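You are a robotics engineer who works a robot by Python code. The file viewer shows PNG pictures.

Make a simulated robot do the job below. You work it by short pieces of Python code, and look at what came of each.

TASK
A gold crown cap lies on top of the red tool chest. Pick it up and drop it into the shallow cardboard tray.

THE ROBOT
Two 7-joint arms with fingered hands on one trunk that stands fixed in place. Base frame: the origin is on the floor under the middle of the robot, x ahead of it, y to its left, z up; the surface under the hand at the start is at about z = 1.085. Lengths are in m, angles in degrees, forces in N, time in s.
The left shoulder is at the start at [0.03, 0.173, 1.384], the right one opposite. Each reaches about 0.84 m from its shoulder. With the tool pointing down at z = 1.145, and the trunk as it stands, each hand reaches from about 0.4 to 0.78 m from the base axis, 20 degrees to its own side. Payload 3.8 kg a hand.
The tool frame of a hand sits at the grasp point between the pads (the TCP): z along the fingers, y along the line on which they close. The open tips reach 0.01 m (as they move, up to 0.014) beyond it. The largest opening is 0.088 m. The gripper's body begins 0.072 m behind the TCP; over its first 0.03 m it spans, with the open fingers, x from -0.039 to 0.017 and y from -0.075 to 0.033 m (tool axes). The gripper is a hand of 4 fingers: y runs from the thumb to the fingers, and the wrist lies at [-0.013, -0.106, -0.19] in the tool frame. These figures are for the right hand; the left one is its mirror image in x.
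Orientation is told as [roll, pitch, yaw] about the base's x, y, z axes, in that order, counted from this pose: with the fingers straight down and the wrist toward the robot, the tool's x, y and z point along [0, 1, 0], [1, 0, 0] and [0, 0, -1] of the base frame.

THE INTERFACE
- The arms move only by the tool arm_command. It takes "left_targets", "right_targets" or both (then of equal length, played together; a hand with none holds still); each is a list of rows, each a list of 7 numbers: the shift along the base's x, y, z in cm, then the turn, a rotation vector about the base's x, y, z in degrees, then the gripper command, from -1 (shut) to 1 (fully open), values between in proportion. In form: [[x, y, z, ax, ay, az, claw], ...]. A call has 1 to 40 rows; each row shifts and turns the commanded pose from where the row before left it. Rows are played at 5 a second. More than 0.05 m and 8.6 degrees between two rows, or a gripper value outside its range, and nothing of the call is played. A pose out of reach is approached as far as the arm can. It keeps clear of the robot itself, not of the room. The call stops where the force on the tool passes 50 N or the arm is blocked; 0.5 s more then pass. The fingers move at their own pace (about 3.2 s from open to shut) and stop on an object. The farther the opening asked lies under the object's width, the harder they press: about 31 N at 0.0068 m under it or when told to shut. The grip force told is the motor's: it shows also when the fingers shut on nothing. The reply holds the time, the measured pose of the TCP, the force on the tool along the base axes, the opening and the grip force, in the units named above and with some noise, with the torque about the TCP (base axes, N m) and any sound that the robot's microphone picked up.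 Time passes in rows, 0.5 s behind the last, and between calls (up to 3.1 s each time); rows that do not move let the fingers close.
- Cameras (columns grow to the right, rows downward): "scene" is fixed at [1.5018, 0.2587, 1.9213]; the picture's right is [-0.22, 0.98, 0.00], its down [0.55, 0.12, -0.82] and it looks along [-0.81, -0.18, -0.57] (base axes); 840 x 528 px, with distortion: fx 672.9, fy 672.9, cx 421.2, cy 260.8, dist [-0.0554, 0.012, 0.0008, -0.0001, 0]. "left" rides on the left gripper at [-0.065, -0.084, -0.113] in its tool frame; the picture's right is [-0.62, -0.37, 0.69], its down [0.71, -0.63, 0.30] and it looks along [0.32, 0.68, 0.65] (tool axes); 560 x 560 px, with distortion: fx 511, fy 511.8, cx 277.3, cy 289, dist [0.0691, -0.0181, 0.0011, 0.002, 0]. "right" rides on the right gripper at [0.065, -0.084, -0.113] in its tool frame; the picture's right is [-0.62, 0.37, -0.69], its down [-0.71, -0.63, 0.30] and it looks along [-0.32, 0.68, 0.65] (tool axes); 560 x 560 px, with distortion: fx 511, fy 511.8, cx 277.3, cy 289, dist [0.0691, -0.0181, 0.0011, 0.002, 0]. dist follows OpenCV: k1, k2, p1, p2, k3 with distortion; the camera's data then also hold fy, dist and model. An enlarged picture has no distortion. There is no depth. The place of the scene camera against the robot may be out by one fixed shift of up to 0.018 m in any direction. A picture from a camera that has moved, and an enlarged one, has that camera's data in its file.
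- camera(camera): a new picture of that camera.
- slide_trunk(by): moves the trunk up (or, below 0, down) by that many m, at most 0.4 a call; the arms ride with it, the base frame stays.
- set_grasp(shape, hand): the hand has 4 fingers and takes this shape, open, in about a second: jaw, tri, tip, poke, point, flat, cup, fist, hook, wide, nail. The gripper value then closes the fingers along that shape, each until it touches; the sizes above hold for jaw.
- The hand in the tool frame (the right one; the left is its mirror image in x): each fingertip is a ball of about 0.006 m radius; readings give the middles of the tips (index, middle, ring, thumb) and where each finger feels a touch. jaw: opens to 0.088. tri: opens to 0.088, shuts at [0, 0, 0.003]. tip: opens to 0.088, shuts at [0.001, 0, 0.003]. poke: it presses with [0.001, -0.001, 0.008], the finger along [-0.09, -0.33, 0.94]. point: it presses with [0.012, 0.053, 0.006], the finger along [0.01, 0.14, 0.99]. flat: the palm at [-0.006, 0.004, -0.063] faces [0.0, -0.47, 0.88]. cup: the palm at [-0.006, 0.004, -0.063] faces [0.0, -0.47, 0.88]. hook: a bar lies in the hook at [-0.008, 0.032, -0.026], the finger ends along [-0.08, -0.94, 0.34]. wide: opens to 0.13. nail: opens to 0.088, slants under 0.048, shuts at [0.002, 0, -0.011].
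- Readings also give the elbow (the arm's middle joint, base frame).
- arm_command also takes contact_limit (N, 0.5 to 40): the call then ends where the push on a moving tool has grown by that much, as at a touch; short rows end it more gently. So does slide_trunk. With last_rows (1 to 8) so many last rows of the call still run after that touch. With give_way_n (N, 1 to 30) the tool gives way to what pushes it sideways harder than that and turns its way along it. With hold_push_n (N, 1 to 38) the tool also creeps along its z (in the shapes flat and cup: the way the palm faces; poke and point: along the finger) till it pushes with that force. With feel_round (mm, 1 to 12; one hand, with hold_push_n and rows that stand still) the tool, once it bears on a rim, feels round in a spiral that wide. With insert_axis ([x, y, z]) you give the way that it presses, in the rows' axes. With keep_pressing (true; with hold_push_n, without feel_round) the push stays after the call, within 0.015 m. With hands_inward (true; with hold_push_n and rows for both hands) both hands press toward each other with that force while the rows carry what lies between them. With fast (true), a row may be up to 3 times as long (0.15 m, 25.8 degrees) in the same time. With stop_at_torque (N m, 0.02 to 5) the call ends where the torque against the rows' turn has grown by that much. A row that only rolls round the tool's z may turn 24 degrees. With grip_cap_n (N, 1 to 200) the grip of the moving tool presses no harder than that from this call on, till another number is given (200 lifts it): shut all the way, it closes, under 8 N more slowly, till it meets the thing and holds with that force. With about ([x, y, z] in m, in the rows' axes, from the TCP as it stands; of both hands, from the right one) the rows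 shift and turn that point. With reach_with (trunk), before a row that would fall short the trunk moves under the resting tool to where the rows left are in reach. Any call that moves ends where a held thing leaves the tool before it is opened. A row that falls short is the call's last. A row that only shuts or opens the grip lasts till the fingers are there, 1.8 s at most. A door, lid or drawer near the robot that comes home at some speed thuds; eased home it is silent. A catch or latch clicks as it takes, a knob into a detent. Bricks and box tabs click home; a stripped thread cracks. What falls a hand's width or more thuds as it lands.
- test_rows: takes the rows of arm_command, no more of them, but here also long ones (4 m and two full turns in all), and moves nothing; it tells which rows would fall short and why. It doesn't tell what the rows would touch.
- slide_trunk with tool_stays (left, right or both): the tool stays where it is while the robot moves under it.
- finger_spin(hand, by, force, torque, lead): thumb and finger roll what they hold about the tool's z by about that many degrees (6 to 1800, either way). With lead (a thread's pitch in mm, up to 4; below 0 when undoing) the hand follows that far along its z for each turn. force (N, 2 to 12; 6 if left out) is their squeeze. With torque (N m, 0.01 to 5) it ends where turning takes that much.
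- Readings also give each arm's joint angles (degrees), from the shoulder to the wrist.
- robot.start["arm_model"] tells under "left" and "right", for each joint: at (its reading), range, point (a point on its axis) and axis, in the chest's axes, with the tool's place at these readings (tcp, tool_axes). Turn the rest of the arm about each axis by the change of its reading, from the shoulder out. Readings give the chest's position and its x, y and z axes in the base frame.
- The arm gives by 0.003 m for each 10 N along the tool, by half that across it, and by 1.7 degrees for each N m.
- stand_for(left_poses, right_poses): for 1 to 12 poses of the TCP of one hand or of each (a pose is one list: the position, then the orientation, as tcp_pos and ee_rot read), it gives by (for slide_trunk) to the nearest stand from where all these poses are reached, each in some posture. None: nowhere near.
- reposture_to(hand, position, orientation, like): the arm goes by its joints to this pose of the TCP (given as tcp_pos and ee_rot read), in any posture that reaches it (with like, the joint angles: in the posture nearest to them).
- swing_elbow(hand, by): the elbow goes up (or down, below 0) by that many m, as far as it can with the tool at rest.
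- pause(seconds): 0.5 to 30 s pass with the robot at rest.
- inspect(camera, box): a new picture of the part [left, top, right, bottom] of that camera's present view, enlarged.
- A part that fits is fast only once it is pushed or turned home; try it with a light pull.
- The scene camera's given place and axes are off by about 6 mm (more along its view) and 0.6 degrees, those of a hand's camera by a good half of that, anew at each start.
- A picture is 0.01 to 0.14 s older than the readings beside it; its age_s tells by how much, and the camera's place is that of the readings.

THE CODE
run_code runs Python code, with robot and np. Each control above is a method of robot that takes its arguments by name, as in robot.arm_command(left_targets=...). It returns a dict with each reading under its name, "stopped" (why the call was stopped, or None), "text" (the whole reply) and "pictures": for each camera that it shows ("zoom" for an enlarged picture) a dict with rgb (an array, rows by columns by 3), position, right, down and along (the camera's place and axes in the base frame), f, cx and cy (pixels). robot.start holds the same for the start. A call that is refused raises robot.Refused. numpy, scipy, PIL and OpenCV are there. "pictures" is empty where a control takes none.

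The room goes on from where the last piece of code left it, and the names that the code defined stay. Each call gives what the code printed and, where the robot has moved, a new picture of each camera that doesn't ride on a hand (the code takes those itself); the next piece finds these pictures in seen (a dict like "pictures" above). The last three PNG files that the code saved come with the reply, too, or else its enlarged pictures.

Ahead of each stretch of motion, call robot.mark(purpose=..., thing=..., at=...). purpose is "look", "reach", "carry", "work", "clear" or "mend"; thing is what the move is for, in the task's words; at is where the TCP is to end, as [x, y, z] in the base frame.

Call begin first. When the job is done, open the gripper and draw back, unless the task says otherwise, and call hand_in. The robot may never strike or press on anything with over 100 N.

Request:
begin()

```text
The code runs in /workdir/runs/start0.
time: 0.0
left_tcp_pos: [0.4403, 0.2443, 1.4199]
left_ee_rot: [0.0, 0.0, 0.0]
left_force: [-0.5, 0.6, -0.1]
left_torque: [0.01, 0.02, 0.02]
left_finger_gap: 0.0877
left_grip_force: 0.0
left_shape: jaw
left_fingertips: [[-0.005, 0.0488, 0.0022], [0.0097, 0.05, 0.0031], [0.0232, 0.0506, -0.0002], [0.0007, -0.0499, 0.0015]]
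left_joint angles: [2.7, -3.6, 2.5, 116.4, -30.5, 32.2, 14.0]
left_elbow: [0.044, 0.2844, 1.6904]
right_tcp_pos: [0.5587, -0.202, 1.3556]
right_ee_rot: [0.0, 0.0, 0.0]
right_force: [-0.3, -0.7, -0.5]
right_torque: [-0.03, 0.02, 0.0]
right_finger_gap: 0.0877
right_grip_force: 0.1
right_shape: jaw
right_fingertips: [[0.0047, 0.0482, 0.0016], [-0.0087, 0.0494, 0.0021], [-0.0234, 0.0503, 0.0003], [0.0001, -0.0503, 0.0011]]
right_joint angles: [-31.4, 25.1, -38.0, 99.7, -4.4, 21.8, -1.8]
right_elbow: [0.1799, -0.206, 1.6699]
trunk travel left (down, up): [-0.39, 0.2]
chest position: [-0.0003, 0.0004, 1.3831]
chest axes: [[1.0, 0.0, -0.0002], [0.0, 1.0, 0.0], [0.0002, 0.0, 1.0]]
at 0 s; pictures: scene
```

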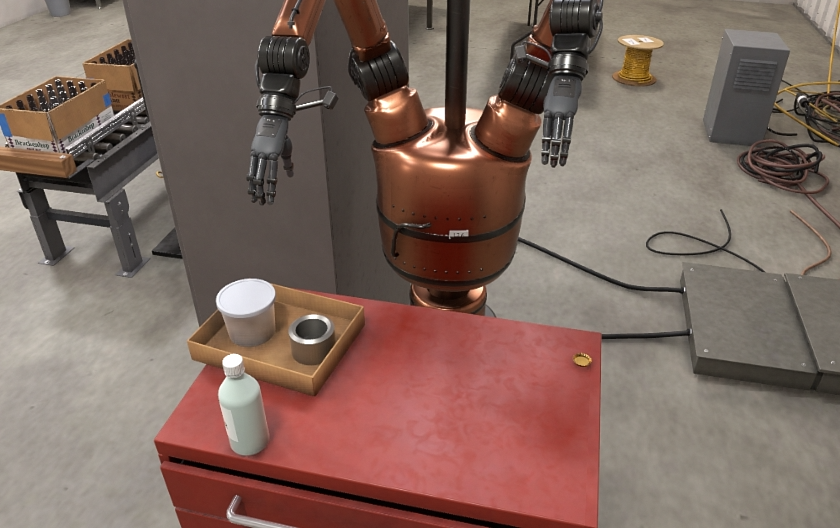

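```python
import numpy as np, cv2
from PIL import Image
print(robot.start.keys())
p=robot.start['pictures']['scene']
print({k:v for k,v in p.items() if k!='rgb'})
print(robot.start['arm_model'])
z1=robot.inspect(camera='scene',box=[552,335,612,385])
z2=robot.inspect(camera='scene',box=[170,255,390,415])
for z in (z1,z2):
    print({k:v for k,v in z['pictures']['zoom'].items() if k!='rgb'}, z['pictures']['zoom']['rgb'].shape)
l=robot.camera(camera='left')
print({k:v for k,v in l['pictures']['left'].items() if k!='rgb'})
Image.fromarray(z1['pictures']['zoom']['rgb']).save('z1.png')
Image.fromarray(z2['pictures']['zoom']['rgb']).save('z2.png')
Image.fromarray(l['pictures']['left']['rgb']).save('l.png')
```

```text
dict_keys(['stopped', 'text', 'time', 'left_tcp_pos', 'left_ee_rot', 'left_force', 'left_torque', 'left_finger_gap', 'left_grip_force', 'left_shape', 'left_fingertips', 'left_joint angles', 'left_elbow', 'right_tcp_pos', 'right_ee_rot', 'right_force', 'right_torque', 'right_finger_gap', 'right_grip_force', 'right_shape', 'right_fingertips', 'right_joint angles', 'right_elbow', 'trunk travel left (down, up)', 'chest position', 'chest axes', 'pictures', 'arm_model'])
{'position': array([1.5018, 0.2587, 1.9213]), 'right': array([-0.2169,  0.9762,  0.    ]), 'down': array([ 0.5518,  0.1226, -0.8249]), 'along': array([-0.8053, -0.1789, -0.5653]), 'f': 672.9, 'cx': 421.2, 'cy': 260.8, 'fy': 672.9, 'dist': array([-0.0554,  0.012 ,  0.0008, -0.0001,  0.    ]), 'model': 'radial', 'age_s': 0.133}
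{'left': {'at': [2.69, -3.64, 2.5, 116.42, -30.49, 32.15, 14.05], 'range': [[-129.0, 129.0], [-84.0, 118.0], [-147.0, 147.0], [2.0, 147.0], [-164.0, 164.0], [-115.0, 115.0], [-172.0, 172.0]], 'point': [[0.0297, 0.1192, -0.1483], [0.0297, 0.1734, 0.0003], [0.0235, 0.2062, 0.091], [0.0446, 0.2837, 0.3049], [0.1461, 0.2826, 0.3009], [0.3327, 0.2566, 0.2271], [0.3749, 0.2566, 0.1712]], 'axis': [[-0.0002, 0.3429, 0.9394], [-0.0468, 0.9383, -0.3425], [0.0637, -0.3394, -0.9385], [-0.0034, 0.9403, -0.3403], [-0.9221, 0.1288, 0.365], [0.1935, 0.9701, 0.1465], [-0.6023, -0.0005, 0.7983]], 'slides': [False, False, False, False, False, False, False], 'tcp': [0.4387, 0.2441, 0.0373], 'tool_axes': [[-0.0003, 1.0, 0.0003], [1.0, 0.0003, 0.0005], [0.0005, 0.0003, -1.0]]}, 'right': {'at': [-31.45, 25.12, -38.02, 99.7, -4.44, 21.84, -1.76], 'range': [[-129.0, 129.0], [-84.0, 118.0], [-147.0, 147.0], [2.0, 147.0], [-164.0, 164.0], [-115.0, 115.0], [-172.0, 172.0]], 'point': [[0.0297, -0.1193, -0.1483], [0.0297, -0.1735, 0.0003], [0.0647, -0.1834, 0.0899], [0.1794, -0.2075, 0.286], [0.2791, -0.2124, 0.2669], [0.4523, -0.2148, 0.1622], [0.4944, -0.2148, 0.1063]], 'axis': [[0.0002, 0.3429, -0.9394], [-0.5218, 0.8014, 0.2924], [0.362, -0.1024, 0.9266], [0.0647, 0.9943, 0.0847], [0.8557, -0.0116, -0.5174], [0.0247, 0.9995, 0.0185], [0.602, -0.0001, -0.7985]], 'slides': [False, False, False, False, False, False, False], 'tcp': [0.5582, -0.2022, -0.0276], 'tool_axes': [[0.0001, 1.0, -0.0001], [1.0, -0.0001, 0.0002], [0.0002, -0.0001, -1.0]]}}
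{'position': array([1.5018, 0.2587, 1.9213]), 'right': array([-0.2169,  0.9762,  0.    ]), 'down': array([ 0.5518,  0.1226, -0.8249]), 'along': array([-0.8053, -0.1789, -0.5653]), 'f': 7000.5, 'cx': -1260.7, 'cy': -773.4, 'age_s': 0.133} (526, 840, 3)
{'position': array([1.5018, 0.2587, 1.9213]), 'right': array([-0.2169,  0.9762,  0.    ]), 'down': array([ 0.5518,  0.1226, -0.8249]), 'along': array([-0.8053, -0.1789, -0.5653]), 'f': 2189.7, 'cx': 883.5, 'cy': 19.1, 'age_s': 0.133} (526, 840, 3)
{'position': array([0.3558, 0.1778, 1.5343]), 'right': array([-0.3678, -0.6184, -0.6945]), 'down': array([-0.6306,  0.7147, -0.3025]), 'along': array([ 0.6834,  0.3267, -0.6528]), 'f': 511.0, 'cx': 277.3, 'cy': 289.0, 'fy': 511.8, 'dist': array([ 0.0691, -0.0181,  0.0011,  0.002 ,  0.    ]), 'model': 'radial', 'age_s': 0.135}
at 0 s; pictures: z1.png, z2.png, l.png
```

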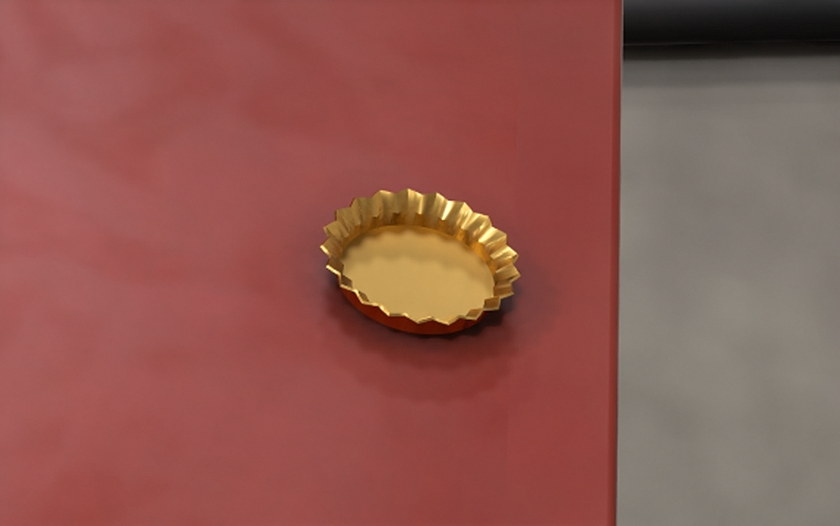

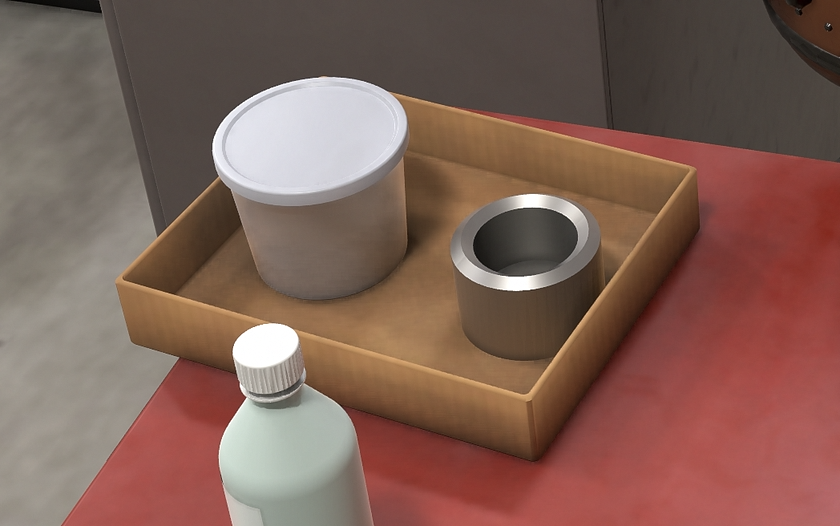

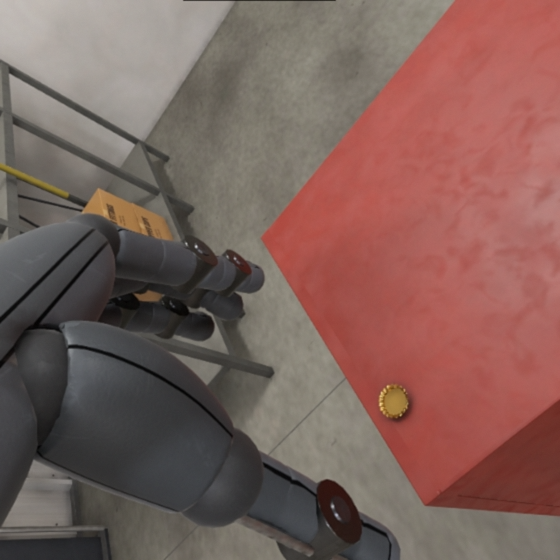

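```python
def ray(p,u,v):
    f=p['f']; fy=p.get('fy',f)
    if 'dist' in p:
        K=np.array([[f,0,p['cx']],[0,fy,p['cy']],[0,0,1]])
        x,y=cv2.undistortPoints(np.array([[[u,v]]],float),K,np.array(p['dist']))[0,0]
    else:
        x,y=(u-p['cx'])/f,(v-p['cy'])/fy
    d=np.array(p['right'])*x+np.array(p['down'])*y+np.array(p['along'])
    return np.array(p['position']),d/np.linalg.norm(d)
def onz(p,u,v,z):
    o,d=ray(p,u,v); return o+d*(z-o[2])/d[2]
def tri(*rs):
    A=np.zeros((3,3));b=np.zeros(3)
    for o,d in rs:
        M=np.eye(3)-np.outer(d,d);A+=M;b+=M@o
    x=np.linalg.solve(A,b)
    return x,[np.linalg.norm(np.cross(x-o,d)) for o,d in rs]
def proj(p,X):
    X=np.array(X)-p['position']; z=X@p['along']; x=X@p['right']/z; y=X@p['down']/z
    if 'dist' in p:
        k1,k2,p1,p2,k3=p['dist']; r2=x*x+y*y; c=1+k1*r2+k2*r2*r2
        x,y=x*c+2*p1*x*y+p2*(r2+2*x*x), y*c+p1*(r2+2*y*y)+2*p2*x*y
    return np.array([p['cx']+p['f']*x,p['cy']+p.get('fy',p['f'])*y])
np.set_printoptions(precision=4,suppress=True)
Z1=z1['pictures']['zoom'];Z2=z2['pictures']['zoom'];L0=l['pictures']['left']
print('cap rim', onz(Z1,421,257,1.091), onz(L0,394,401,1.091), tri(ray(Z1,421,257),ray(L0,394,401)))
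print('width',np.linalg.norm(onz(Z1,320,249,1.091)-onz(Z1,522,274,1.091)))
print('corner',tri(ray(p,601,333),ray(L0,426,504)))
print('chest', [onz(p,u,v,1.085) for u,v in [(601,333),(155,440),(597,523)]])
print('tray bottom',[onz(Z2,u,v,1.085) for u,v in [(133,343),(535,461),(699,228)]])
for h in (1.115,1.12,1.125,1.13):
    print('tray top',h,[onz(Z2,u,v,h) for u,v in [(118,280),(531,399),(696,167)]])
z3=robot.inspect(camera='left',box=[354,361,434,441])
r=robot.camera(camera='right')
Image.fromarray(z3['pictures']['zoom']['rgb']).save('z3.png')
Image.fromarray(r['pictures']['right']['rgb']).save('r.png')
```

```text
cap rim [0.5633 0.3478 1.091 ] [0.5904 0.3508 1.091 ] (array([0.5818, 0.3453, 1.1071]), [np.float64(0.0007225373836265052), np.float64(0.0007225373836265354)])
width 0.034198734677835706
corner (array([0.4966, 0.3771, 1.1024]), [np.float64(0.0022090735092470553), np.float64(0.0022090735092470306)])
chest [array([0.4738, 0.3818, 1.085 ]), array([ 0.8965, -0.3112,  1.085 ]), array([0.8956, 0.3783, 1.085 ])]
tray bottom [array([ 0.7117, -0.344 ,  1.085 ]), array([ 0.7482, -0.095 ,  1.085 ]), array([ 0.5481, -0.0652,  1.085 ])]
tray top 1.115 [array([ 0.6953, -0.3556,  1.115 ]), array([ 0.7339, -0.0996,  1.115 ]), array([ 0.5287, -0.0714,  1.115 ])]
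tray top 1.12 [array([ 0.7003, -0.3518,  1.12  ]), array([ 0.7387, -0.0974,  1.12  ]), array([ 0.5348, -0.0693,  1.12  ])]
tray top 1.125 [array([ 0.7053, -0.348 ,  1.125 ]), array([ 0.7435, -0.0951,  1.125 ]), array([ 0.5408, -0.0673,  1.125 ])]
tray top 1.13 [array([ 0.7103, -0.3442,  1.13  ]), array([ 0.7482, -0.0929,  1.13  ]), array([ 0.5468, -0.0652,  1.13  ])]
at 0 s; pictures: z3.png, r.png
```

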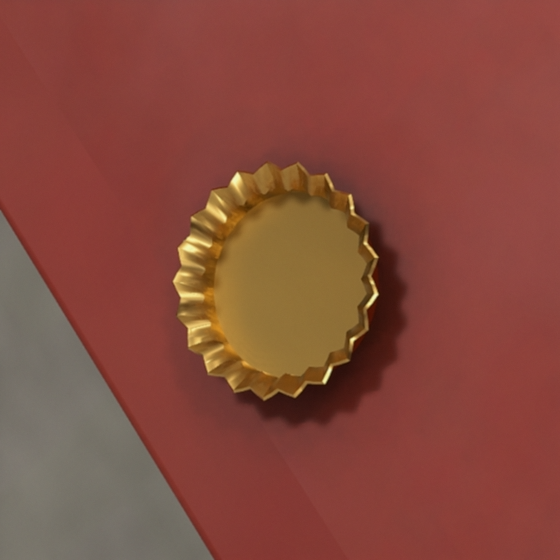

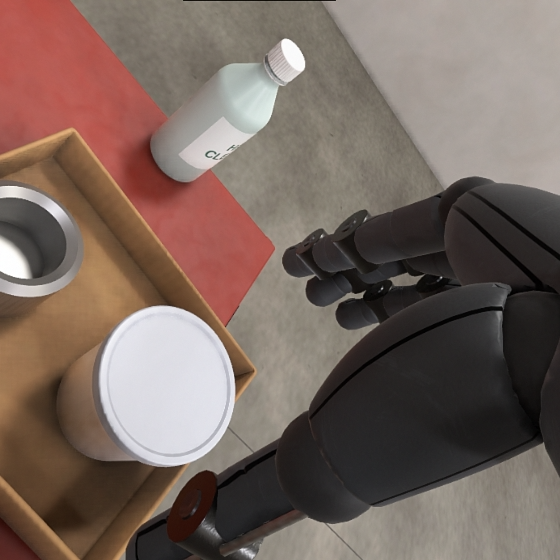

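```python
R0=r['pictures']['right'];Z3=z3['pictures']['zoom']
print({k:v for k,v in Z3.items() if k!='rgb'})
print(tri(ray(R0,74,129),ray(Z2,531,399)))
print(tri(ray(R0,256,370),ray(Z2,118,280)))
print(tri(ray(R0,275,247),ray(p,155,440)))
print('chest by R', onz(R0,275,247,1.085), 'by L',onz(L0,262,237,1.085),onz(L0,426,504,1.085),onz(L0,455,0,1.085),onz(L0,559,400,1.085), onz(R0,33,0,1.085))
rim=[(268,163),(300,162),(329,173),(353,194),(368,222),(379,257),(379,294),(369,331),(352,362),(327,385),(294,397),(263,399),(233,389),(206,371),(187,347),(177,316),(173,283),(179,248),(191,217),(211,190),(237,172)]
def fitc(P):
    P=np.array(P)[:,:2];A=np.c_[2*P,np.ones(len(P))];s=np.linalg.lstsq(A,(P**2).sum(1),rcond=None)[0]
    rr=np.sqrt(s[2]+s[0]**2+s[1]**2);return s[:2],2*rr,np.std(np.linalg.norm(P-s[:2],axis=1))
print(fitc([onz(Z3,u,v,1.091) for u,v in rim]))
a=robot.inspect(camera='scene',box=[525,110,595,180]);b=robot.inspect(camera='scene',box=[235,145,305,215])
from scipy.spatial.transform import Rotation as Rot
R00=np.array([[0,1,0],[1,0,0],[0,0,-1.]]).T
def Rtool(e): return Rot.from_euler('xyz',e,degrees=True).as_matrix()@R00
for nm,z in (('left',a),('right',b)):
    Z=z['pictures']['zoom'];im=Z['rgb'].copy()
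    for t in robot.start[nm+'_fingertips']:
        X=np.array(robot.start[nm+'_tcp_pos'])+R00@np.array(t)
        uv=proj(Z,X);print(nm,X,uv,Z['f']/np.linalg.norm(X-Z['position']));cv2.circle(im,tuple(int(k) for k in uv),4,(0,255,0),-1)
    Image.fromarray(im).save(nm+'_t.png')
```

```text
{'position': array([0.3558, 0.1778, 1.5343]), 'right': array([-0.3678, -0.6184, -0.6945]), 'down': array([-0.6306,  0.7147, -0.3025]), 'along': array([ 0.6834,  0.3267, -0.6528]), 'f': 3610.7, 'cx': -536.8, 'cy': -503.0, 'age_s': 0.135}
(array([ 0.7607, -0.0842,  1.1437]), [np.float64(0.0026036724925613867), np.float64(0.002603672492561464)])
(array([ 0.7284, -0.3247,  1.1453]), [np.float64(0.006275831535461748), np.float64(0.006275831535461648)])
(array([ 0.9071, -0.2959,  1.0978]), [np.float64(0.005588312590184283), np.float64(0.0055883125901844055)])
chest by R [ 0.918  -0.2952  1.085 ] by L [0.9226 0.3815 1.085 ] [0.5025 0.3827 1.085 ] [0.9206 0.0057 1.085 ] [0.5009 0.2377 1.085 ] [0.8795 0.0325 1.085 ]
(array([0.5911, 0.3515]), np.float64(0.033460107558553644), np.float64(0.0001567403107820405))
left [0.4891 0.2393 1.4177] [292.7476 467.2919] 4413.121074986851
left [0.4903 0.254  1.4168] [359.2021 479.9875] 4416.359797359606
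left [0.4909 0.2675 1.4201] [422.8796 473.8238] 4424.117528651773
left [0.3904 0.245  1.4184] [346.7121 281.2959] 4091.9324113800667
right [ 0.6069 -0.1973  1.354 ] [430.6876 502.7976] 4343.13624602321
right [ 0.6081 -0.2107  1.3535] [372.9633 500.822 ] 4325.582325466118
right [ 0.609  -0.2254  1.3553] [309.1489 488.6906] 4308.962670957926
right [ 0.5084 -0.2019  1.3545] [575.3374 296.5574] 4063.2204503072076
at 0 s; pictures: left_t.png, right_t.png
```

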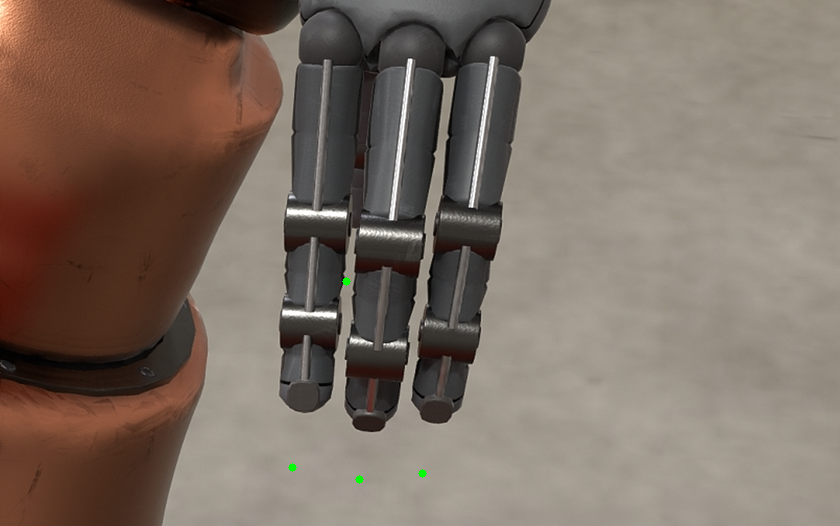

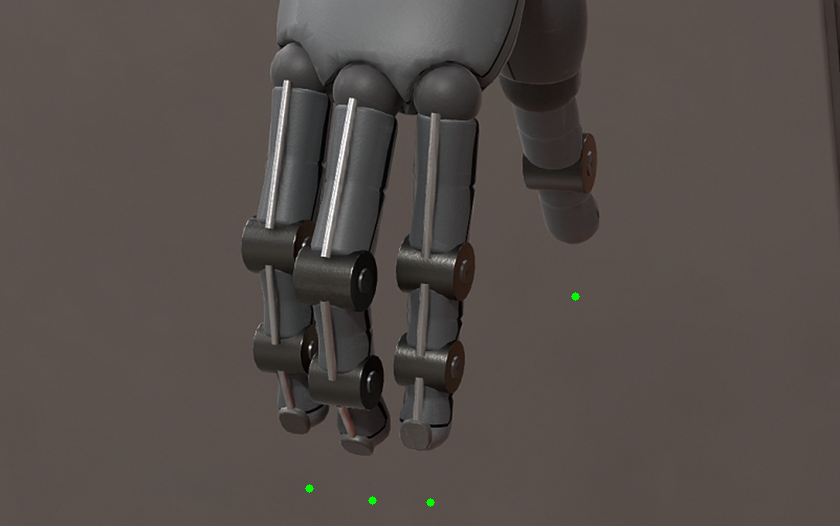

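```python
from scipy.optimize import least_squares
A_=a['pictures']['zoom'];B_=b['pictures']['zoom']
def tipsw(nm,s=robot.start): return [np.array(s[nm+'_tcp_pos'])+Rtool(s[nm+'_ee_rot'])@np.array(t) for t in s[nm+'_fingertips']]
obs=[(A_,X,uv) for X,uv in zip(tipsw('left')[:3],[(305,386),(372,404),(439,396)])]+[(B_,X,uv) for X,uv in zip(tipsw('right'),[(425,424),(364,425),(303,405),(572,217)])]
def corr(P,x):
    Q=dict(P);Rm=Rot.from_rotvec(x[3:]).as_matrix()
    Q['position']=P['position']+x[:3]
    for k in('right','down','along'):Q[k]=Rm@P[k]
    return Q
pairs=[((R0,74,129),(Z2,531,399)),((R0,256,370),(Z2,118,280)),((R0,275,247),(p,155,440)),((L0,426,504),(p,601,333)),((L0,394,401),(Z1,421,257)),((L0,262,237),(p,597,523))]
def res(x):
    o=[]
    for P,X,uv in obs:
        O,d=ray(corr(P,x),*uv);o+=list(np.cross(X-O,d)/0.002)
    for h,s in pairs:
        X,e=tri(ray(*h),ray(corr(s[0],x),s[1],s[2]));o.append(e[0]/0.002)
    return np.r_[o,x[:3]/0.012,x[3:]/np.radians(0.6)]
sol=least_squares(res,np.zeros(6)+1e-4).x;print(sol[:3],np.degrees(sol[3:]))
for h,s in pairs: print(tri(ray(*h),ray(corr(s[0],sol),s[1],s[2])))
Z2c=corr(Z2,sol)
print('tray bottom',[onz(Z2c,u,v,1.085) for u,v in [(133,343),(535,461),(699,228)]])
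print('tray top',[onz(Z2c,u,v,1.128) for u,v in [(118,280),(531,399),(696,167)]])
print('ring',tri(ray(Z2c,526,242),ray(R0,17,240)))
print('tub',tri(ray(Z2c,311,135),ray(R0,170,385)))
print('bottle',tri(ray(Z2c,267,346),ray(R0,292,55)))
```

```text
[-0.0021  0.0001 -0.0116] [ 0.2741 -0.3543  0.1638]
(array([ 0.7705, -0.0811,  1.132 ]), [np.float64(0.0013271653975189287), np.float64(0.0013271653975188281)])
(array([ 0.736 , -0.3258,  1.1318]), [np.float64(0.0006134046699335627), np.float64(0.0006134046699333893)])
(array([ 0.9157, -0.2947,  1.0872]), [np.float64(0.00040914217463506046), np.float64(0.0004091421746351466)])
(array([0.5014, 0.3805, 1.0884]), [np.float64(0.0005989436748147304), np.float64(0.000598943674814734)])
(array([0.5885, 0.3481, 1.0945]), [np.float64(0.001244257196301449), np.float64(0.0012442571963013956)])
(array([0.9138, 0.378 , 1.0919]), [np.float64(0.00040366119181470803), np.float64(0.00040366119181472446)])
tray bottom [array([ 0.7345, -0.3284,  1.085 ]), array([ 0.7682, -0.0856,  1.085 ]), array([ 0.5736, -0.0566,  1.085 ])]
tray top [array([ 0.732 , -0.3294,  1.128 ]), array([ 0.767 , -0.0842,  1.128 ]), array([ 0.5709, -0.0571,  1.128 ])]
ring (array([ 0.6646, -0.1205,  1.1381]), [np.float64(0.0030943349907602965), np.float64(0.0030943349907602818)])
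tub (array([ 0.644 , -0.251 ,  1.1721]), [np.float64(0.0014471025131098493), np.float64(0.0014471025131098587)])
bottle (array([ 0.8855, -0.1456,  1.2593]), [np.float64(0.0017109725329409417), np.float64(0.001710972532940869)])
at 0 s; pictures: none, as the robot has not moved
```

```python
ringS=[(451,246),(470,213),(526,194),(575,203),(601,235),(585,268),(526,290),(475,281)]
ringR=[(0,183),(40,190),(70,215),(83,250),(72,281),(40,296),(10,296)]
for h in(1.13,1.135,1.14,1.145,1.15):
    print(h,fitc([onz(Z2c,u,v,h) for u,v in ringS]),fitc([onz(R0,u,v,h) for u,v in ringR]))
print('ring foot',onz(Z2c,526,359,1.09),'tub foot',onz(Z2c,318,299,1.09))
tubS=[(213,148),(245,98),(325,77),(390,93),(409,125),(375,172),(290,196),(235,183)]
print(fitc([onz(Z2c,u,v,1.172) for u,v in tubS]))
def ortho(P,z,x0=0.45,x1=0.95,y0=-0.4,y1=0.05,s=1400):
    xs=np.arange(x1,x0,-1/s);ys=np.arange(y1,y0,-1/s)
    X,Y=np.meshgrid(xs,ys,indexing='ij');W=np.stack([X,Y,np.full_like(X,z)],-1)
    uv=proj(P,W.reshape(-1,3)).reshape(2,*X.shape).astype(np.float32)
    im=cv2.remap(P['rgb'],uv[0],uv[1],cv2.INTER_LINEAR)
    for x in np.arange(x0,x1,0.05):
        cv2.line(im,(0,int((x1-x)*s)),(im.shape[1],int((x1-x)*s)),(0,255,255),1);cv2.putText(im,'%.2f'%x,(0,int((x1-x)*s)-2),0,0.4,(255,255,0))
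    for y in np.arange(y0,y1,0.05):
        cv2.line(im,(int((y1-y)*s),0),(int((y1-y)*s),im.shape[0]),(0,255,255),1);cv2.putText(im,'%.2f'%y,(int((y1-y)*s),12),0,0.4,(255,255,0))
    return im
Image.fromarray(np.hstack([ortho(Z2c,1.09),ortho(R0,1.09)])).save('o.png')
print(robot.stand_for(left_poses=[[0.589,0.349,1.09,0,0,0],[0.60,-0.13,1.11,0,0,-45],[0.60,-0.13,1.11,0,0,-90],[0.60,-0.13,1.11,0,0,0]])['text'])
```

```text
1.13 (array([ 0.6554, -0.128 ]), np.float64(0.08074933583213616), np.float64(0.0005439209733675186)) (array([ 0.6714, -0.1189]), np.float64(0.0825695578625704), np.float64(0.0004271392944389692))
1.135 (array([ 0.6608, -0.1255]), np.float64(0.08023148806877953), np.float64(0.0005404327928568793)) (array([ 0.6685, -0.1191]), np.float64(0.08134739152356073), np.float64(0.00042081692477585145))
1.14 (array([ 0.6662, -0.123 ]), np.float64(0.07971364030543689), np.float64(0.000536944612346287)) (array([ 0.6656, -0.1194]), np.float64(0.08012522518457964), np.float64(0.0004144945551127774))
1.145 (array([ 0.6716, -0.1206]), np.float64(0.07919579254208726), np.float64(0.0005334564318356174)) (array([ 0.6627, -0.1196]), np.float64(0.07890305884558121), np.float64(0.00040817218544964457))
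1.15 (array([ 0.677 , -0.1181]), np.float64(0.07867794477874646), np.float64(0.0005299682513250177)) (array([ 0.6598, -0.1199]), np.float64(0.07768089250656456), np.float64(0.000401849815786561))
ring foot [ 0.7036 -0.1139  1.09  ] tub foot [ 0.6843 -0.2426  1.09  ]
(array([ 0.6426, -0.2534]), np.float64(0.10591451825170892), np.float64(0.000728872519474085))
by: None
at 0 s; pictures: scene, o.png
```

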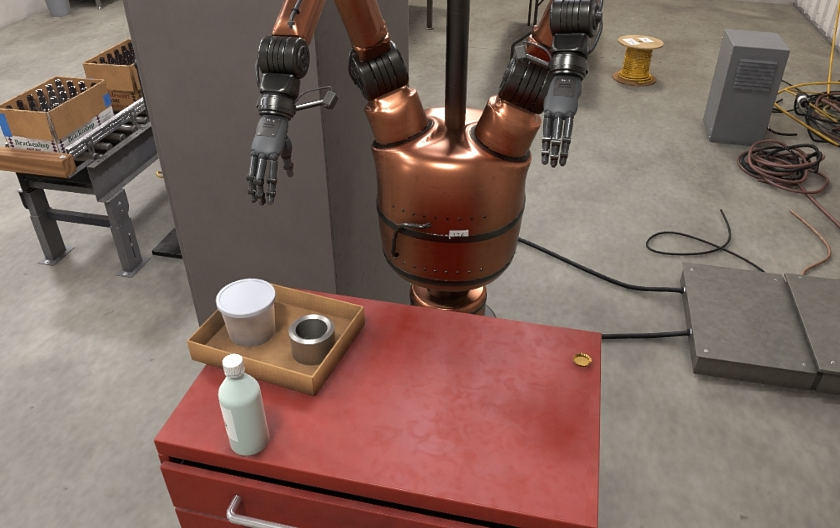

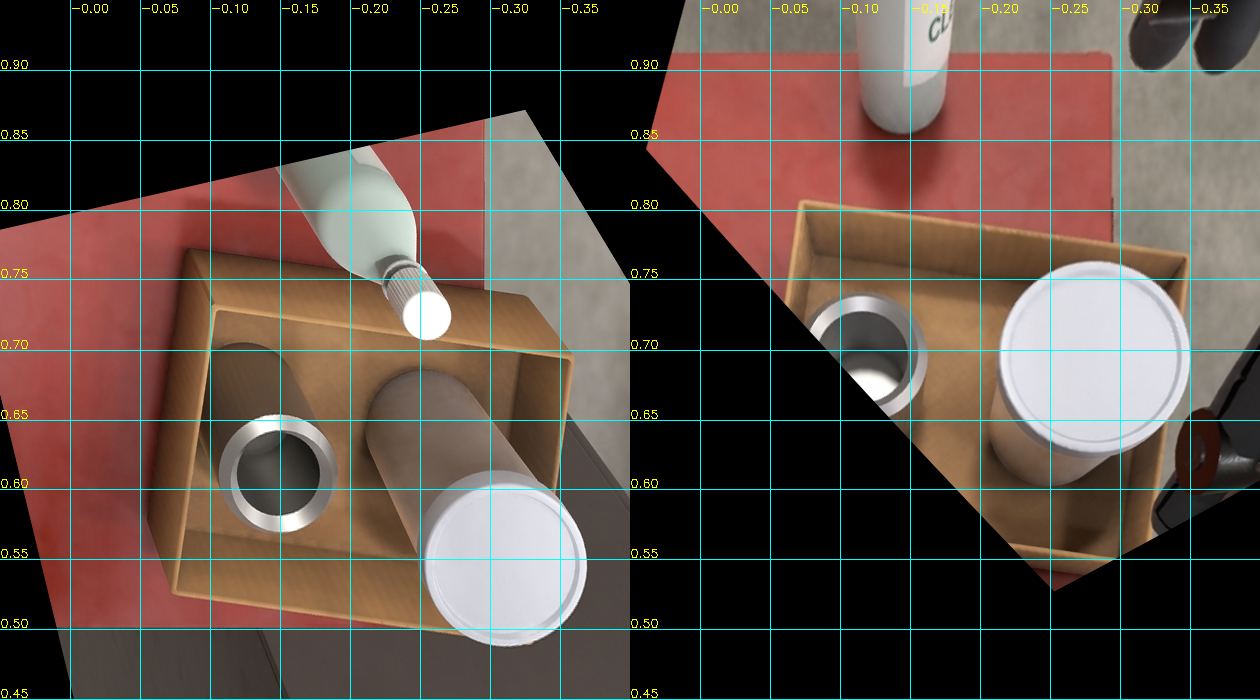

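```python
P0=np.array(robot.start['left_tcp_pos'])
cap=np.array([0.589,0.349,1.09])
def row(d,rv=(0,0,0),g=1): return [*(np.array(d)*100).tolist(),*[float(x) for x in rv],float(g)]
for yaw in (0,-30,-45,-60,-75,-90):
    rows=[row(cap+[0,0,0.08]-P0),row([0,0,-0.09]),row([0,0,0.13]),row([0.01,-0.50,0],(0,0,yaw)),row([0,0,-0.11])]
    t=robot.test_rows(left_targets=rows,right_targets=[row([-0.05,-0.2,0])]+[row([0,0,0])]*4)
    print(yaw,t['text'])
    t=robot.test_rows(left_targets=rows)
    print('   right still:',t['text'])
```

```text
0 every row is in reach
left fingertips at the last pose, as now bent (base frame): [[0.647, -0.156, 1.099], [0.648, -0.142, 1.098], [0.648, -0.128, 1.101], [0.548, -0.151, 1.1]]
right fingertips at the last pose, as now bent (base frame): [[0.558, -0.397, 1.354], [0.559, -0.411, 1.353], [0.559, -0.425, 1.356], [0.459, -0.402, 1.355]]
   right still: every row is in reach
left fingertips at the last pose, as now bent (base frame): [[0.647, -0.156, 1.099], [0.648, -0.142, 1.098], [0.648, -0.128, 1.101], [0.548, -0.151, 1.1]]
-30 every row is in reach
left fingertips at the last pose, as now bent (base frame): [[0.638, -0.18, 1.099], [0.646, -0.168, 1.098], [0.653, -0.156, 1.101], [0.554, -0.126, 1.1]]
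right fingertips at the last pose, as now bent (base frame): [[0.558, -0.397, 1.354], [0.559, -0.411, 1.353], [0.559, -0.425, 1.356], [0.459, -0.402, 1.355]]
   right still: every row is in reach
left fingertips at the last pose, as now bent (base frame): [[0.638, -0.18, 1.099], [0.646, -0.168, 1.098], [0.653, -0.156, 1.101], [0.554, -0.126, 1.1]]
-45 every row is in reach
left fingertips at the last pose, as now bent (base frame): [[0.629, -0.189, 1.099], [0.639, -0.18, 1.098], [0.649, -0.17, 1.101], [0.562, -0.116, 1.1]]
right fingertips at the last pose, as now bent (base frame): [[0.558, -0.397, 1.354], [0.559, -0.411, 1.353], [0.559, -0.425, 1.356], [0.459, -0.402, 1.355]]
   right still: every row is in reach
left fingertips at the last pose, as now bent (base frame): [[0.629, -0.189, 1.099], [0.639, -0.18, 1.098], [0.649, -0.17, 1.101], [0.562, -0.116, 1.1]]
-60 every row is in reach
left fingertips at the last pose, as now bent (base frame): [[0.618, -0.196, 1.099], [0.631, -0.19, 1.098], [0.643, -0.183, 1.101], [0.573, -0.108, 1.1]]
right fingertips at the last pose, as now bent (base frame): [[0.558, -0.397, 1.354], [0.559, -0.411, 1.353], [0.559, -0.425, 1.356], [0.459, -0.402, 1.355]]
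   right still: every row is in reach
left fingertips at the last pose, as now bent (base frame): [[0.618, -0.196, 1.099], [0.631, -0.19, 1.098], [0.643, -0.183, 1.101], [0.573, -0.108, 1.1]]
-75 every row is in reach
left fingertips at the last pose, as now bent (base frame): [[0.606, -0.2, 1.099], [0.619, -0.197, 1.098], [0.633, -0.194, 1.101], [0.585, -0.103, 1.1]]
right fingertips at the last pose, as now bent (base frame): [[0.558, -0.397, 1.354], [0.559, -0.411, 1.353], [0.559, -0.425, 1.356], [0.459, -0.402, 1.355]]
   right still: every row is in reach
left fingertips at the last pose, as now bent (base frame): [[0.606, -0.2, 1.099], [0.619, -0.197, 1.098], [0.633, -0.194, 1.101], [0.585, -0.103, 1.1]]
-90 every row is in reach
left fingertips at the last pose, as now bent (base frame): [[0.593, -0.2, 1.099], [0.607, -0.201, 1.098], [0.621, -0.201, 1.101], [0.598, -0.101, 1.1]]
right fingertips at the last pose, as now bent (base frame): [[0.558, -0.397, 1.354], [0.559, -0.411, 1.353], [0.559, -0.425, 1.356], [0.459, -0.402, 1.355]]
   right still: every row is in reach
left fingertips at the last pose, as now bent (base frame): [[0.593, -0.2, 1.099], [0.607, -0.201, 1.098], [0.621, -0.201, 1.101], [0.598, -0.101, 1.1]]
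at 0 s; pictures: scene
```

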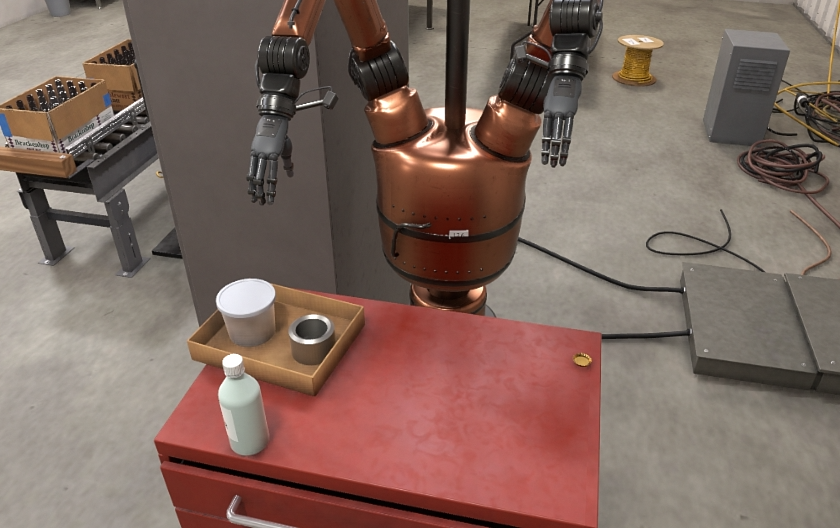

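```python
def ease(n):
    t=np.linspace(0,1,n+1);return t*t*(3-2*t)
def line(d,n,rv=(0,0,0),g0=1,g1=None):
    s=ease(n);g1=g0 if g1 is None else g1
    return [row(np.array(d)*(s[i+1]-s[i]),np.array(rv)*(s[i+1]-s[i]),g0+(g1-g0)*(i+1)/n) for i in range(n)]
hover=np.array([0.589,0.350,1.145])
robot.mark(purpose='reach',thing='gold crown cap',at=[0.589,0.350,1.091])
s=robot.set_grasp(shape='nail',hand='left')
G=-0.01
s=robot.arm_command(left_targets=line(hover-P0,13,g0=G))
cmdL=hover.copy()
print(s['text'])
l1=robot.camera(camera='left');L1=l1['pictures']['left']
uv=proj(L1,[0.589,0.349,1.093]);print(uv)
z4=robot.inspect(camera='left',box=[int(uv[0]-70),int(uv[1]-70),int(uv[0]+70),int(uv[1]+70)]);Z4=z4['pictures']['zoom']
z5=robot.inspect(camera='scene',box=[520,270,660,390])
Image.fromarray(L1['rgb']).save('l.png');Image.fromarray(Z4['rgb']).save('z4.png');Image.fromarray(z5['pictures']['zoom']['rgb']).save('z5.png')
```

```text
time: 4.0
left_tcp_pos: [0.5874, 0.3495, 1.1447]
left_ee_rot: [0.0, 0.0, 0.0]
left_force: [-0.4, -0.5, -0.4]
left_torque: [0.02, 0.0, 0.0]
left_finger_gap: 0.0435
left_grip_force: 0.0
left_shape: nail
left_fingertips: [[0.0004, 0.028, -0.0103], [0.0077, -0.003, -0.0392], [0.0211, -0.0068, -0.0455], [-0.0012, -0.0288, -0.0116]]
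left_joint angles: [25.4, 45.4, 3.3, 89.1, -33.0, 5.0, 1.1]
left_elbow: [0.2618, 0.3422, 1.5329]
right_tcp_pos: [0.5587, -0.2022, 1.3557]
right_ee_rot: [0.0, 0.0, 0.0]
right_force: [-0.4, -0.3, 0.1]
right_torque: [0.03, -0.01, -0.01]
right_finger_gap: 0.0879
right_grip_force: 0.1
right_shape: jaw
right_fingertips: [[0.0047, 0.0482, 0.0016], [-0.0087, 0.0494, 0.0021], [-0.0234, 0.0503, 0.0003], [0.0001, -0.0503, 0.0011]]
right_joint angles: [-31.4, 25.1, -38.0, 99.7, -4.4, 21.9, -1.8]
right_elbow: [0.1778, -0.2089, 1.668]
left joints allow a turn about the tool's z of: [80.0, -130.0]
trunk travel left (down, up): [-0.39, 0.2]
chest position: [-0.0002, 0.0004, 1.3831]
chest axes: [[1.0, 0.0, -0.0003], [0.0, 1.0, 0.0], [0.0003, 0.0, 1.0]]
[395.2759 410.8884]
at 4 s; pictures: scene, l.png, z4.png, z5.png
```

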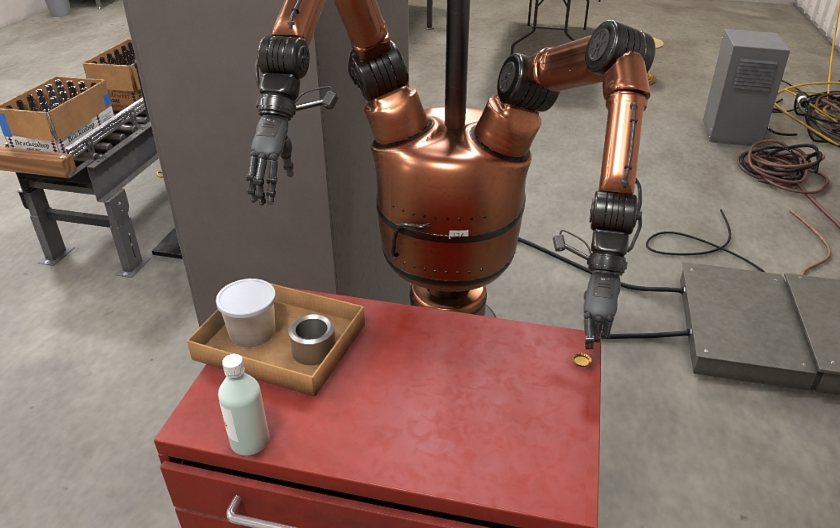

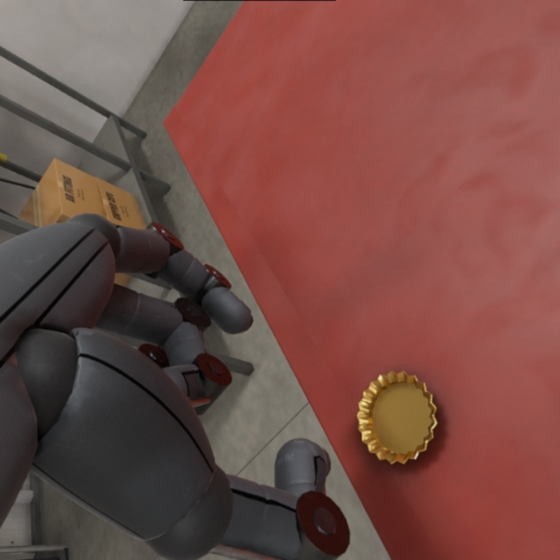

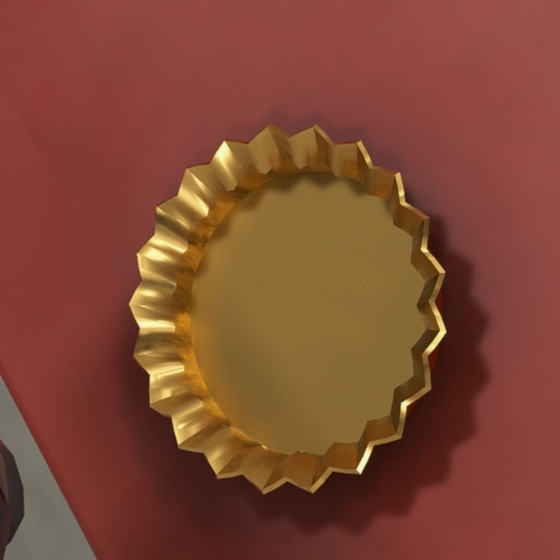

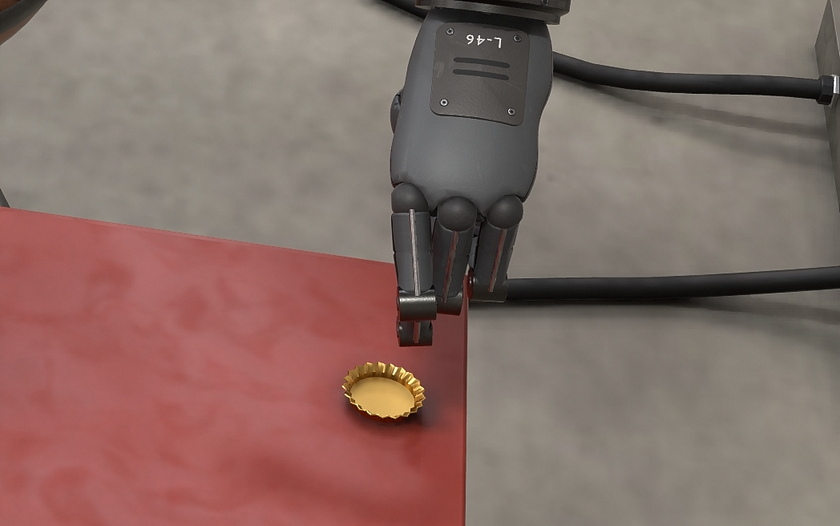

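```python
rim2=[(269,124),(317,124),(364,141),(400,172),(429,217),(445,272),(446,331),(430,390),(402,438),(361,474),(311,492),(264,493),(218,478),(179,449),(150,406),(133,356),(129,305),(137,255),(156,207),(187,167),(225,140)]
for h in(1.088,1.091,1.094,1.097,1.10):
    print(h,fitc([onz(Z3,u,v,h) for u,v in rim]),fitc([onz(Z4,u,v,h) for u,v in rim2]))
print(Z4['position'],L1['position'],l1.get('left_tcp_pos'))
im=L1['rgb'].copy()
for X in tipsw('left',s):
    uv=proj(L1,X);print(X,uv);cv2.circle(im,tuple(int(k) for k in uv),int(0.006*511/np.linalg.norm(X-L1['position'])),(0,255,0),1)
Image.fromarray(im).resize((1120,1120)).save('l.png')
```

```text
1.088 (array([0.5927, 0.3526]), np.float64(0.03368654636449854), np.float64(0.000157801039255635)) (array([0.5904, 0.3523]), np.float64(0.03391894090366986), np.float64(5.320402576519792e-05))
1.091 (array([0.5911, 0.3515]), np.float64(0.033460107558553644), np.float64(0.0001567403107820405)) (array([0.5889, 0.3511]), np.float64(0.03332001905131627), np.float64(5.2264578576879806e-05))
1.094 (array([0.5895, 0.3503]), np.float64(0.03323366875258966), np.float64(0.00015567958230844488)) (array([0.5874, 0.3499]), np.float64(0.03272109719897326), np.float64(5.132513138856158e-05))
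1.097 (array([0.5879, 0.3491]), np.float64(0.03300722994666169), np.float64(0.0001546188538348369)) (array([0.5859, 0.3487]), np.float64(0.03212217534666733), np.float64(5.038568420023313e-05))
1.1 (array([0.5863, 0.3479]), np.float64(0.03278079114071716), np.float64(0.00015355812536125353)) (array([0.5844, 0.3474]), np.float64(0.03152325349434689), np.float64(4.944623701191552e-05))
[0.5051 0.2834 1.2579] [0.5051 0.2834 1.2579] None
[0.6154 0.3499 1.155 ] [244.4068 317.5037]
[0.5844 0.3572 1.1839] [181.1968 391.1441]
[0.5806 0.3706 1.1902] [132.0741 435.4964]
[0.5586 0.3483 1.1563] [320.771  470.0125]
at 4 s; pictures: l.png
```

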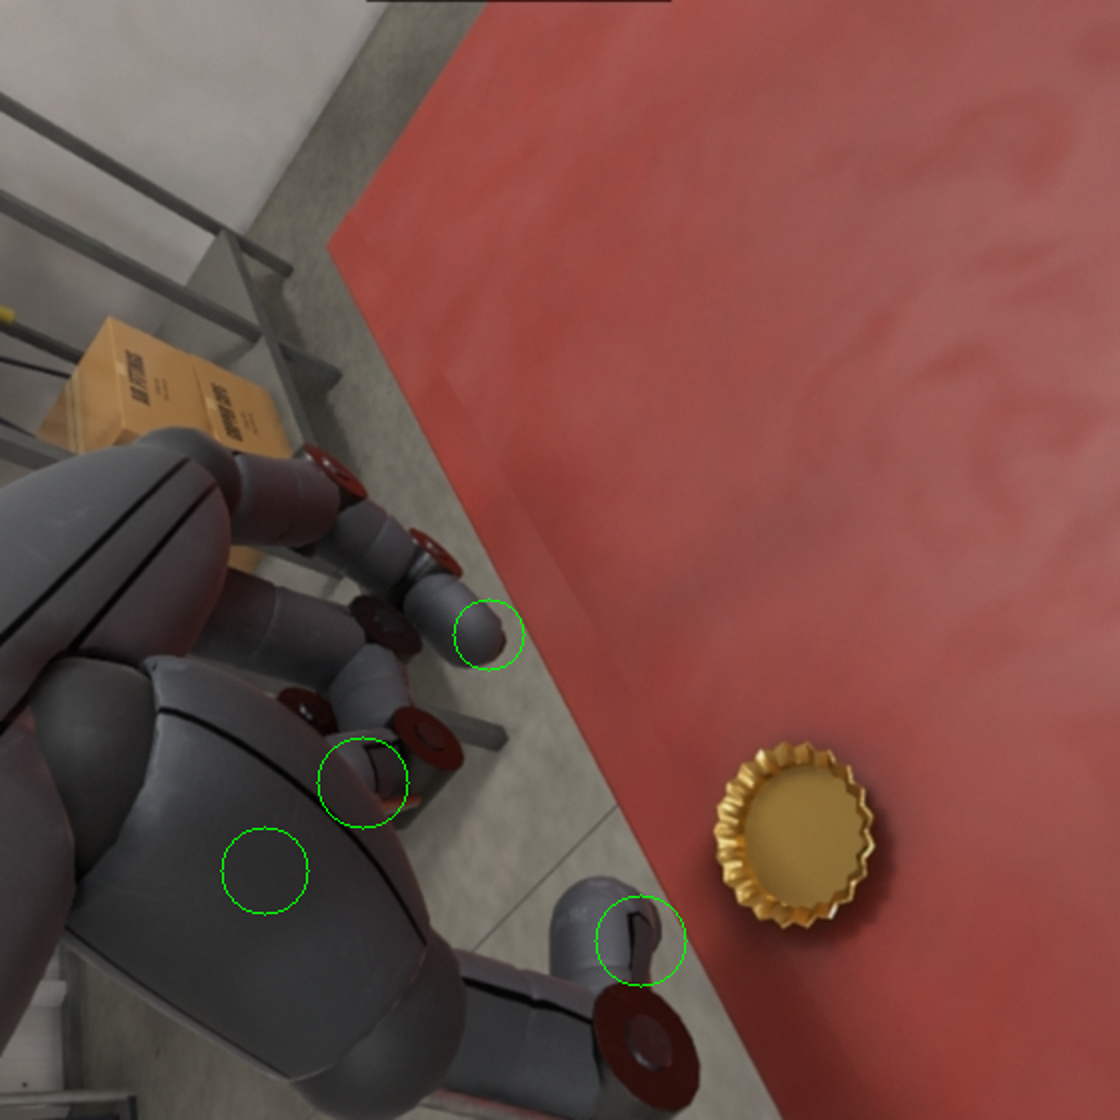

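```python
z6=robot.inspect(camera='scene',box=[560,320,620,372]);Z6=corr(z6['pictures']['zoom'],sol)
im=Z6['rgb'].copy()
for X in tipsw('left',s):
    uv=proj(Z6,X);cv2.circle(im,tuple(int(k) for k in uv),int(0.006*Z6['f']/np.linalg.norm(X-Z6['position'])),(0,255,0),1)
for t in np.linspace(0,6.28,30):
    uv=proj(Z6,[0.588+0.0165*np.cos(t),0.350+0.0165*np.sin(t),1.091]);cv2.circle(im,tuple(int(k) for k in uv),2,(0,255,255),-1)
Image.fromarray(im).save('z6.png')
z7=robot.inspect(camera='left',box=[170,250,400,540]);Z7=z7['pictures']['zoom'];im=Z7['rgb'].copy()
for X in tipsw('left',s):
    uv=proj(Z7,X);cv2.circle(im,tuple(int(k) for k in uv),int(0.006*Z7['f']/((X-Z7['position'])@Z7['along'])),(0,255,0),1)
Image.fromarray(im).save('z7.png');print(Z7['position'])
```

```text
[0.5051 0.2834 1.2579]
at 4 s; pictures: z6.png, z7.png
```

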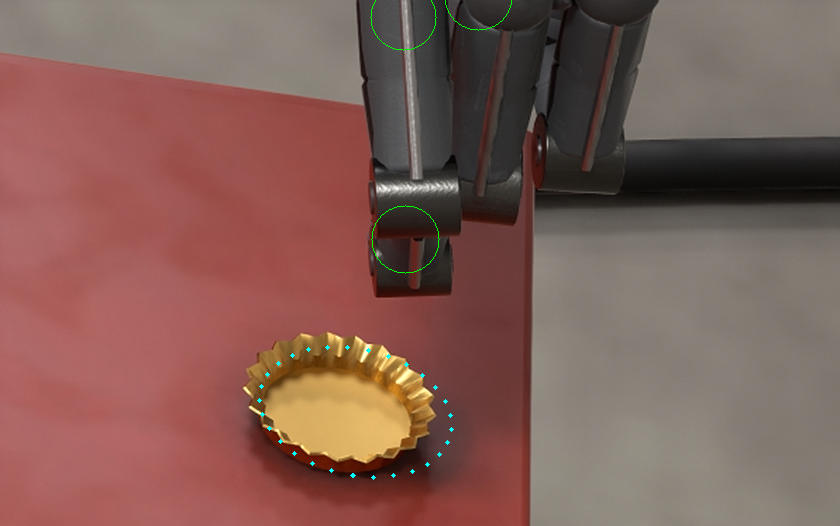

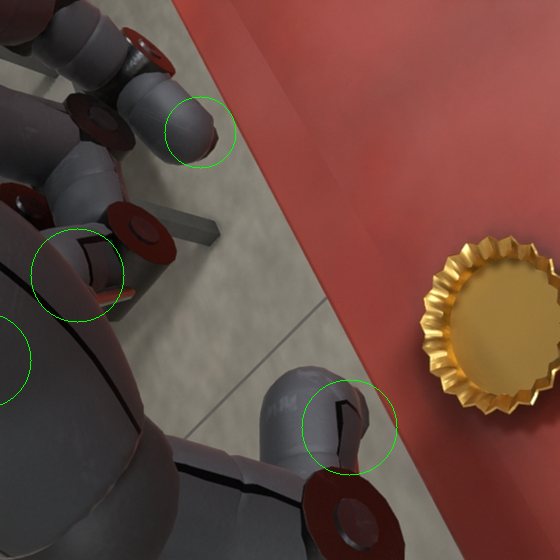

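```python
tgt=np.array([0.586,0.348,1.089])
robot.mark(purpose='reach',thing='gold crown cap',at=tgt.tolist())
s=robot.arm_command(left_targets=line(tgt-cmdL,6,g0=G));cmdL=tgt.copy()
print(s['text'])
def look(s,box=[170,250,400,540],sb=[545,320,620,385]):
    Z=robot.inspect(camera='left',box=box)['pictures']['zoom']
    Image.fromarray(Z['rgb']).save('zl.png')
    S=robot.inspect(camera='scene',box=sb)['pictures']['zoom']
    Image.fromarray(S['rgb']).save('zs.png');return Z,S
Z8,S8=look(s)
```

```text
time: 5.8
left_tcp_pos: [0.5846, 0.346, 1.0883]
left_ee_rot: [0.0, 0.0, 0.0]
left_force: [-0.1, 0.3, -0.4]
left_torque: [0.03, 0.01, 0.01]
left_finger_gap: 0.0435
left_grip_force: 0.0
left_shape: nail
left_fingertips: [[0.0004, 0.028, -0.0103], [0.0077, -0.003, -0.0392], [0.0211, -0.0068, -0.0455], [-0.0012, -0.0288, -0.0116]]
left_joint angles: [24.8, 52.2, -0.6, 87.6, -32.7, -1.4, 1.3]
left_elbow: [0.2793, 0.3428, 1.5034]
right_tcp_pos: [0.5587, -0.2022, 1.3557]
right_ee_rot: [0.0, 0.0, 0.0]
right_force: [0.4, -1.0, -0.1]
right_torque: [-0.01, -0.02, -0.02]
right_finger_gap: 0.0879
right_grip_force: 0.1
right_shape: jaw
right_fingertips: [[0.0047, 0.0482, 0.0016], [-0.0087, 0.0494, 0.0021], [-0.0234, 0.0503, 0.0003], [0.0001, -0.0503, 0.0011]]
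right_joint angles: [-31.4, 25.1, -38.0, 99.7, -4.4, 21.9, -1.8]
right_elbow: [0.1778, -0.2089, 1.668]
left joints allow a turn about the tool's z of: [70.0, -120.0]
trunk travel left (down, up): [-0.39, 0.2]
chest position: [-0.0002, 0.0004, 1.3831]
chest axes: [[1.0, 0.0, -0.0003], [0.0, 1.0, 0.0], [0.0003, 0.0, 1.0]]
at 6 s; pictures: scene, zl.png, zs.png
```

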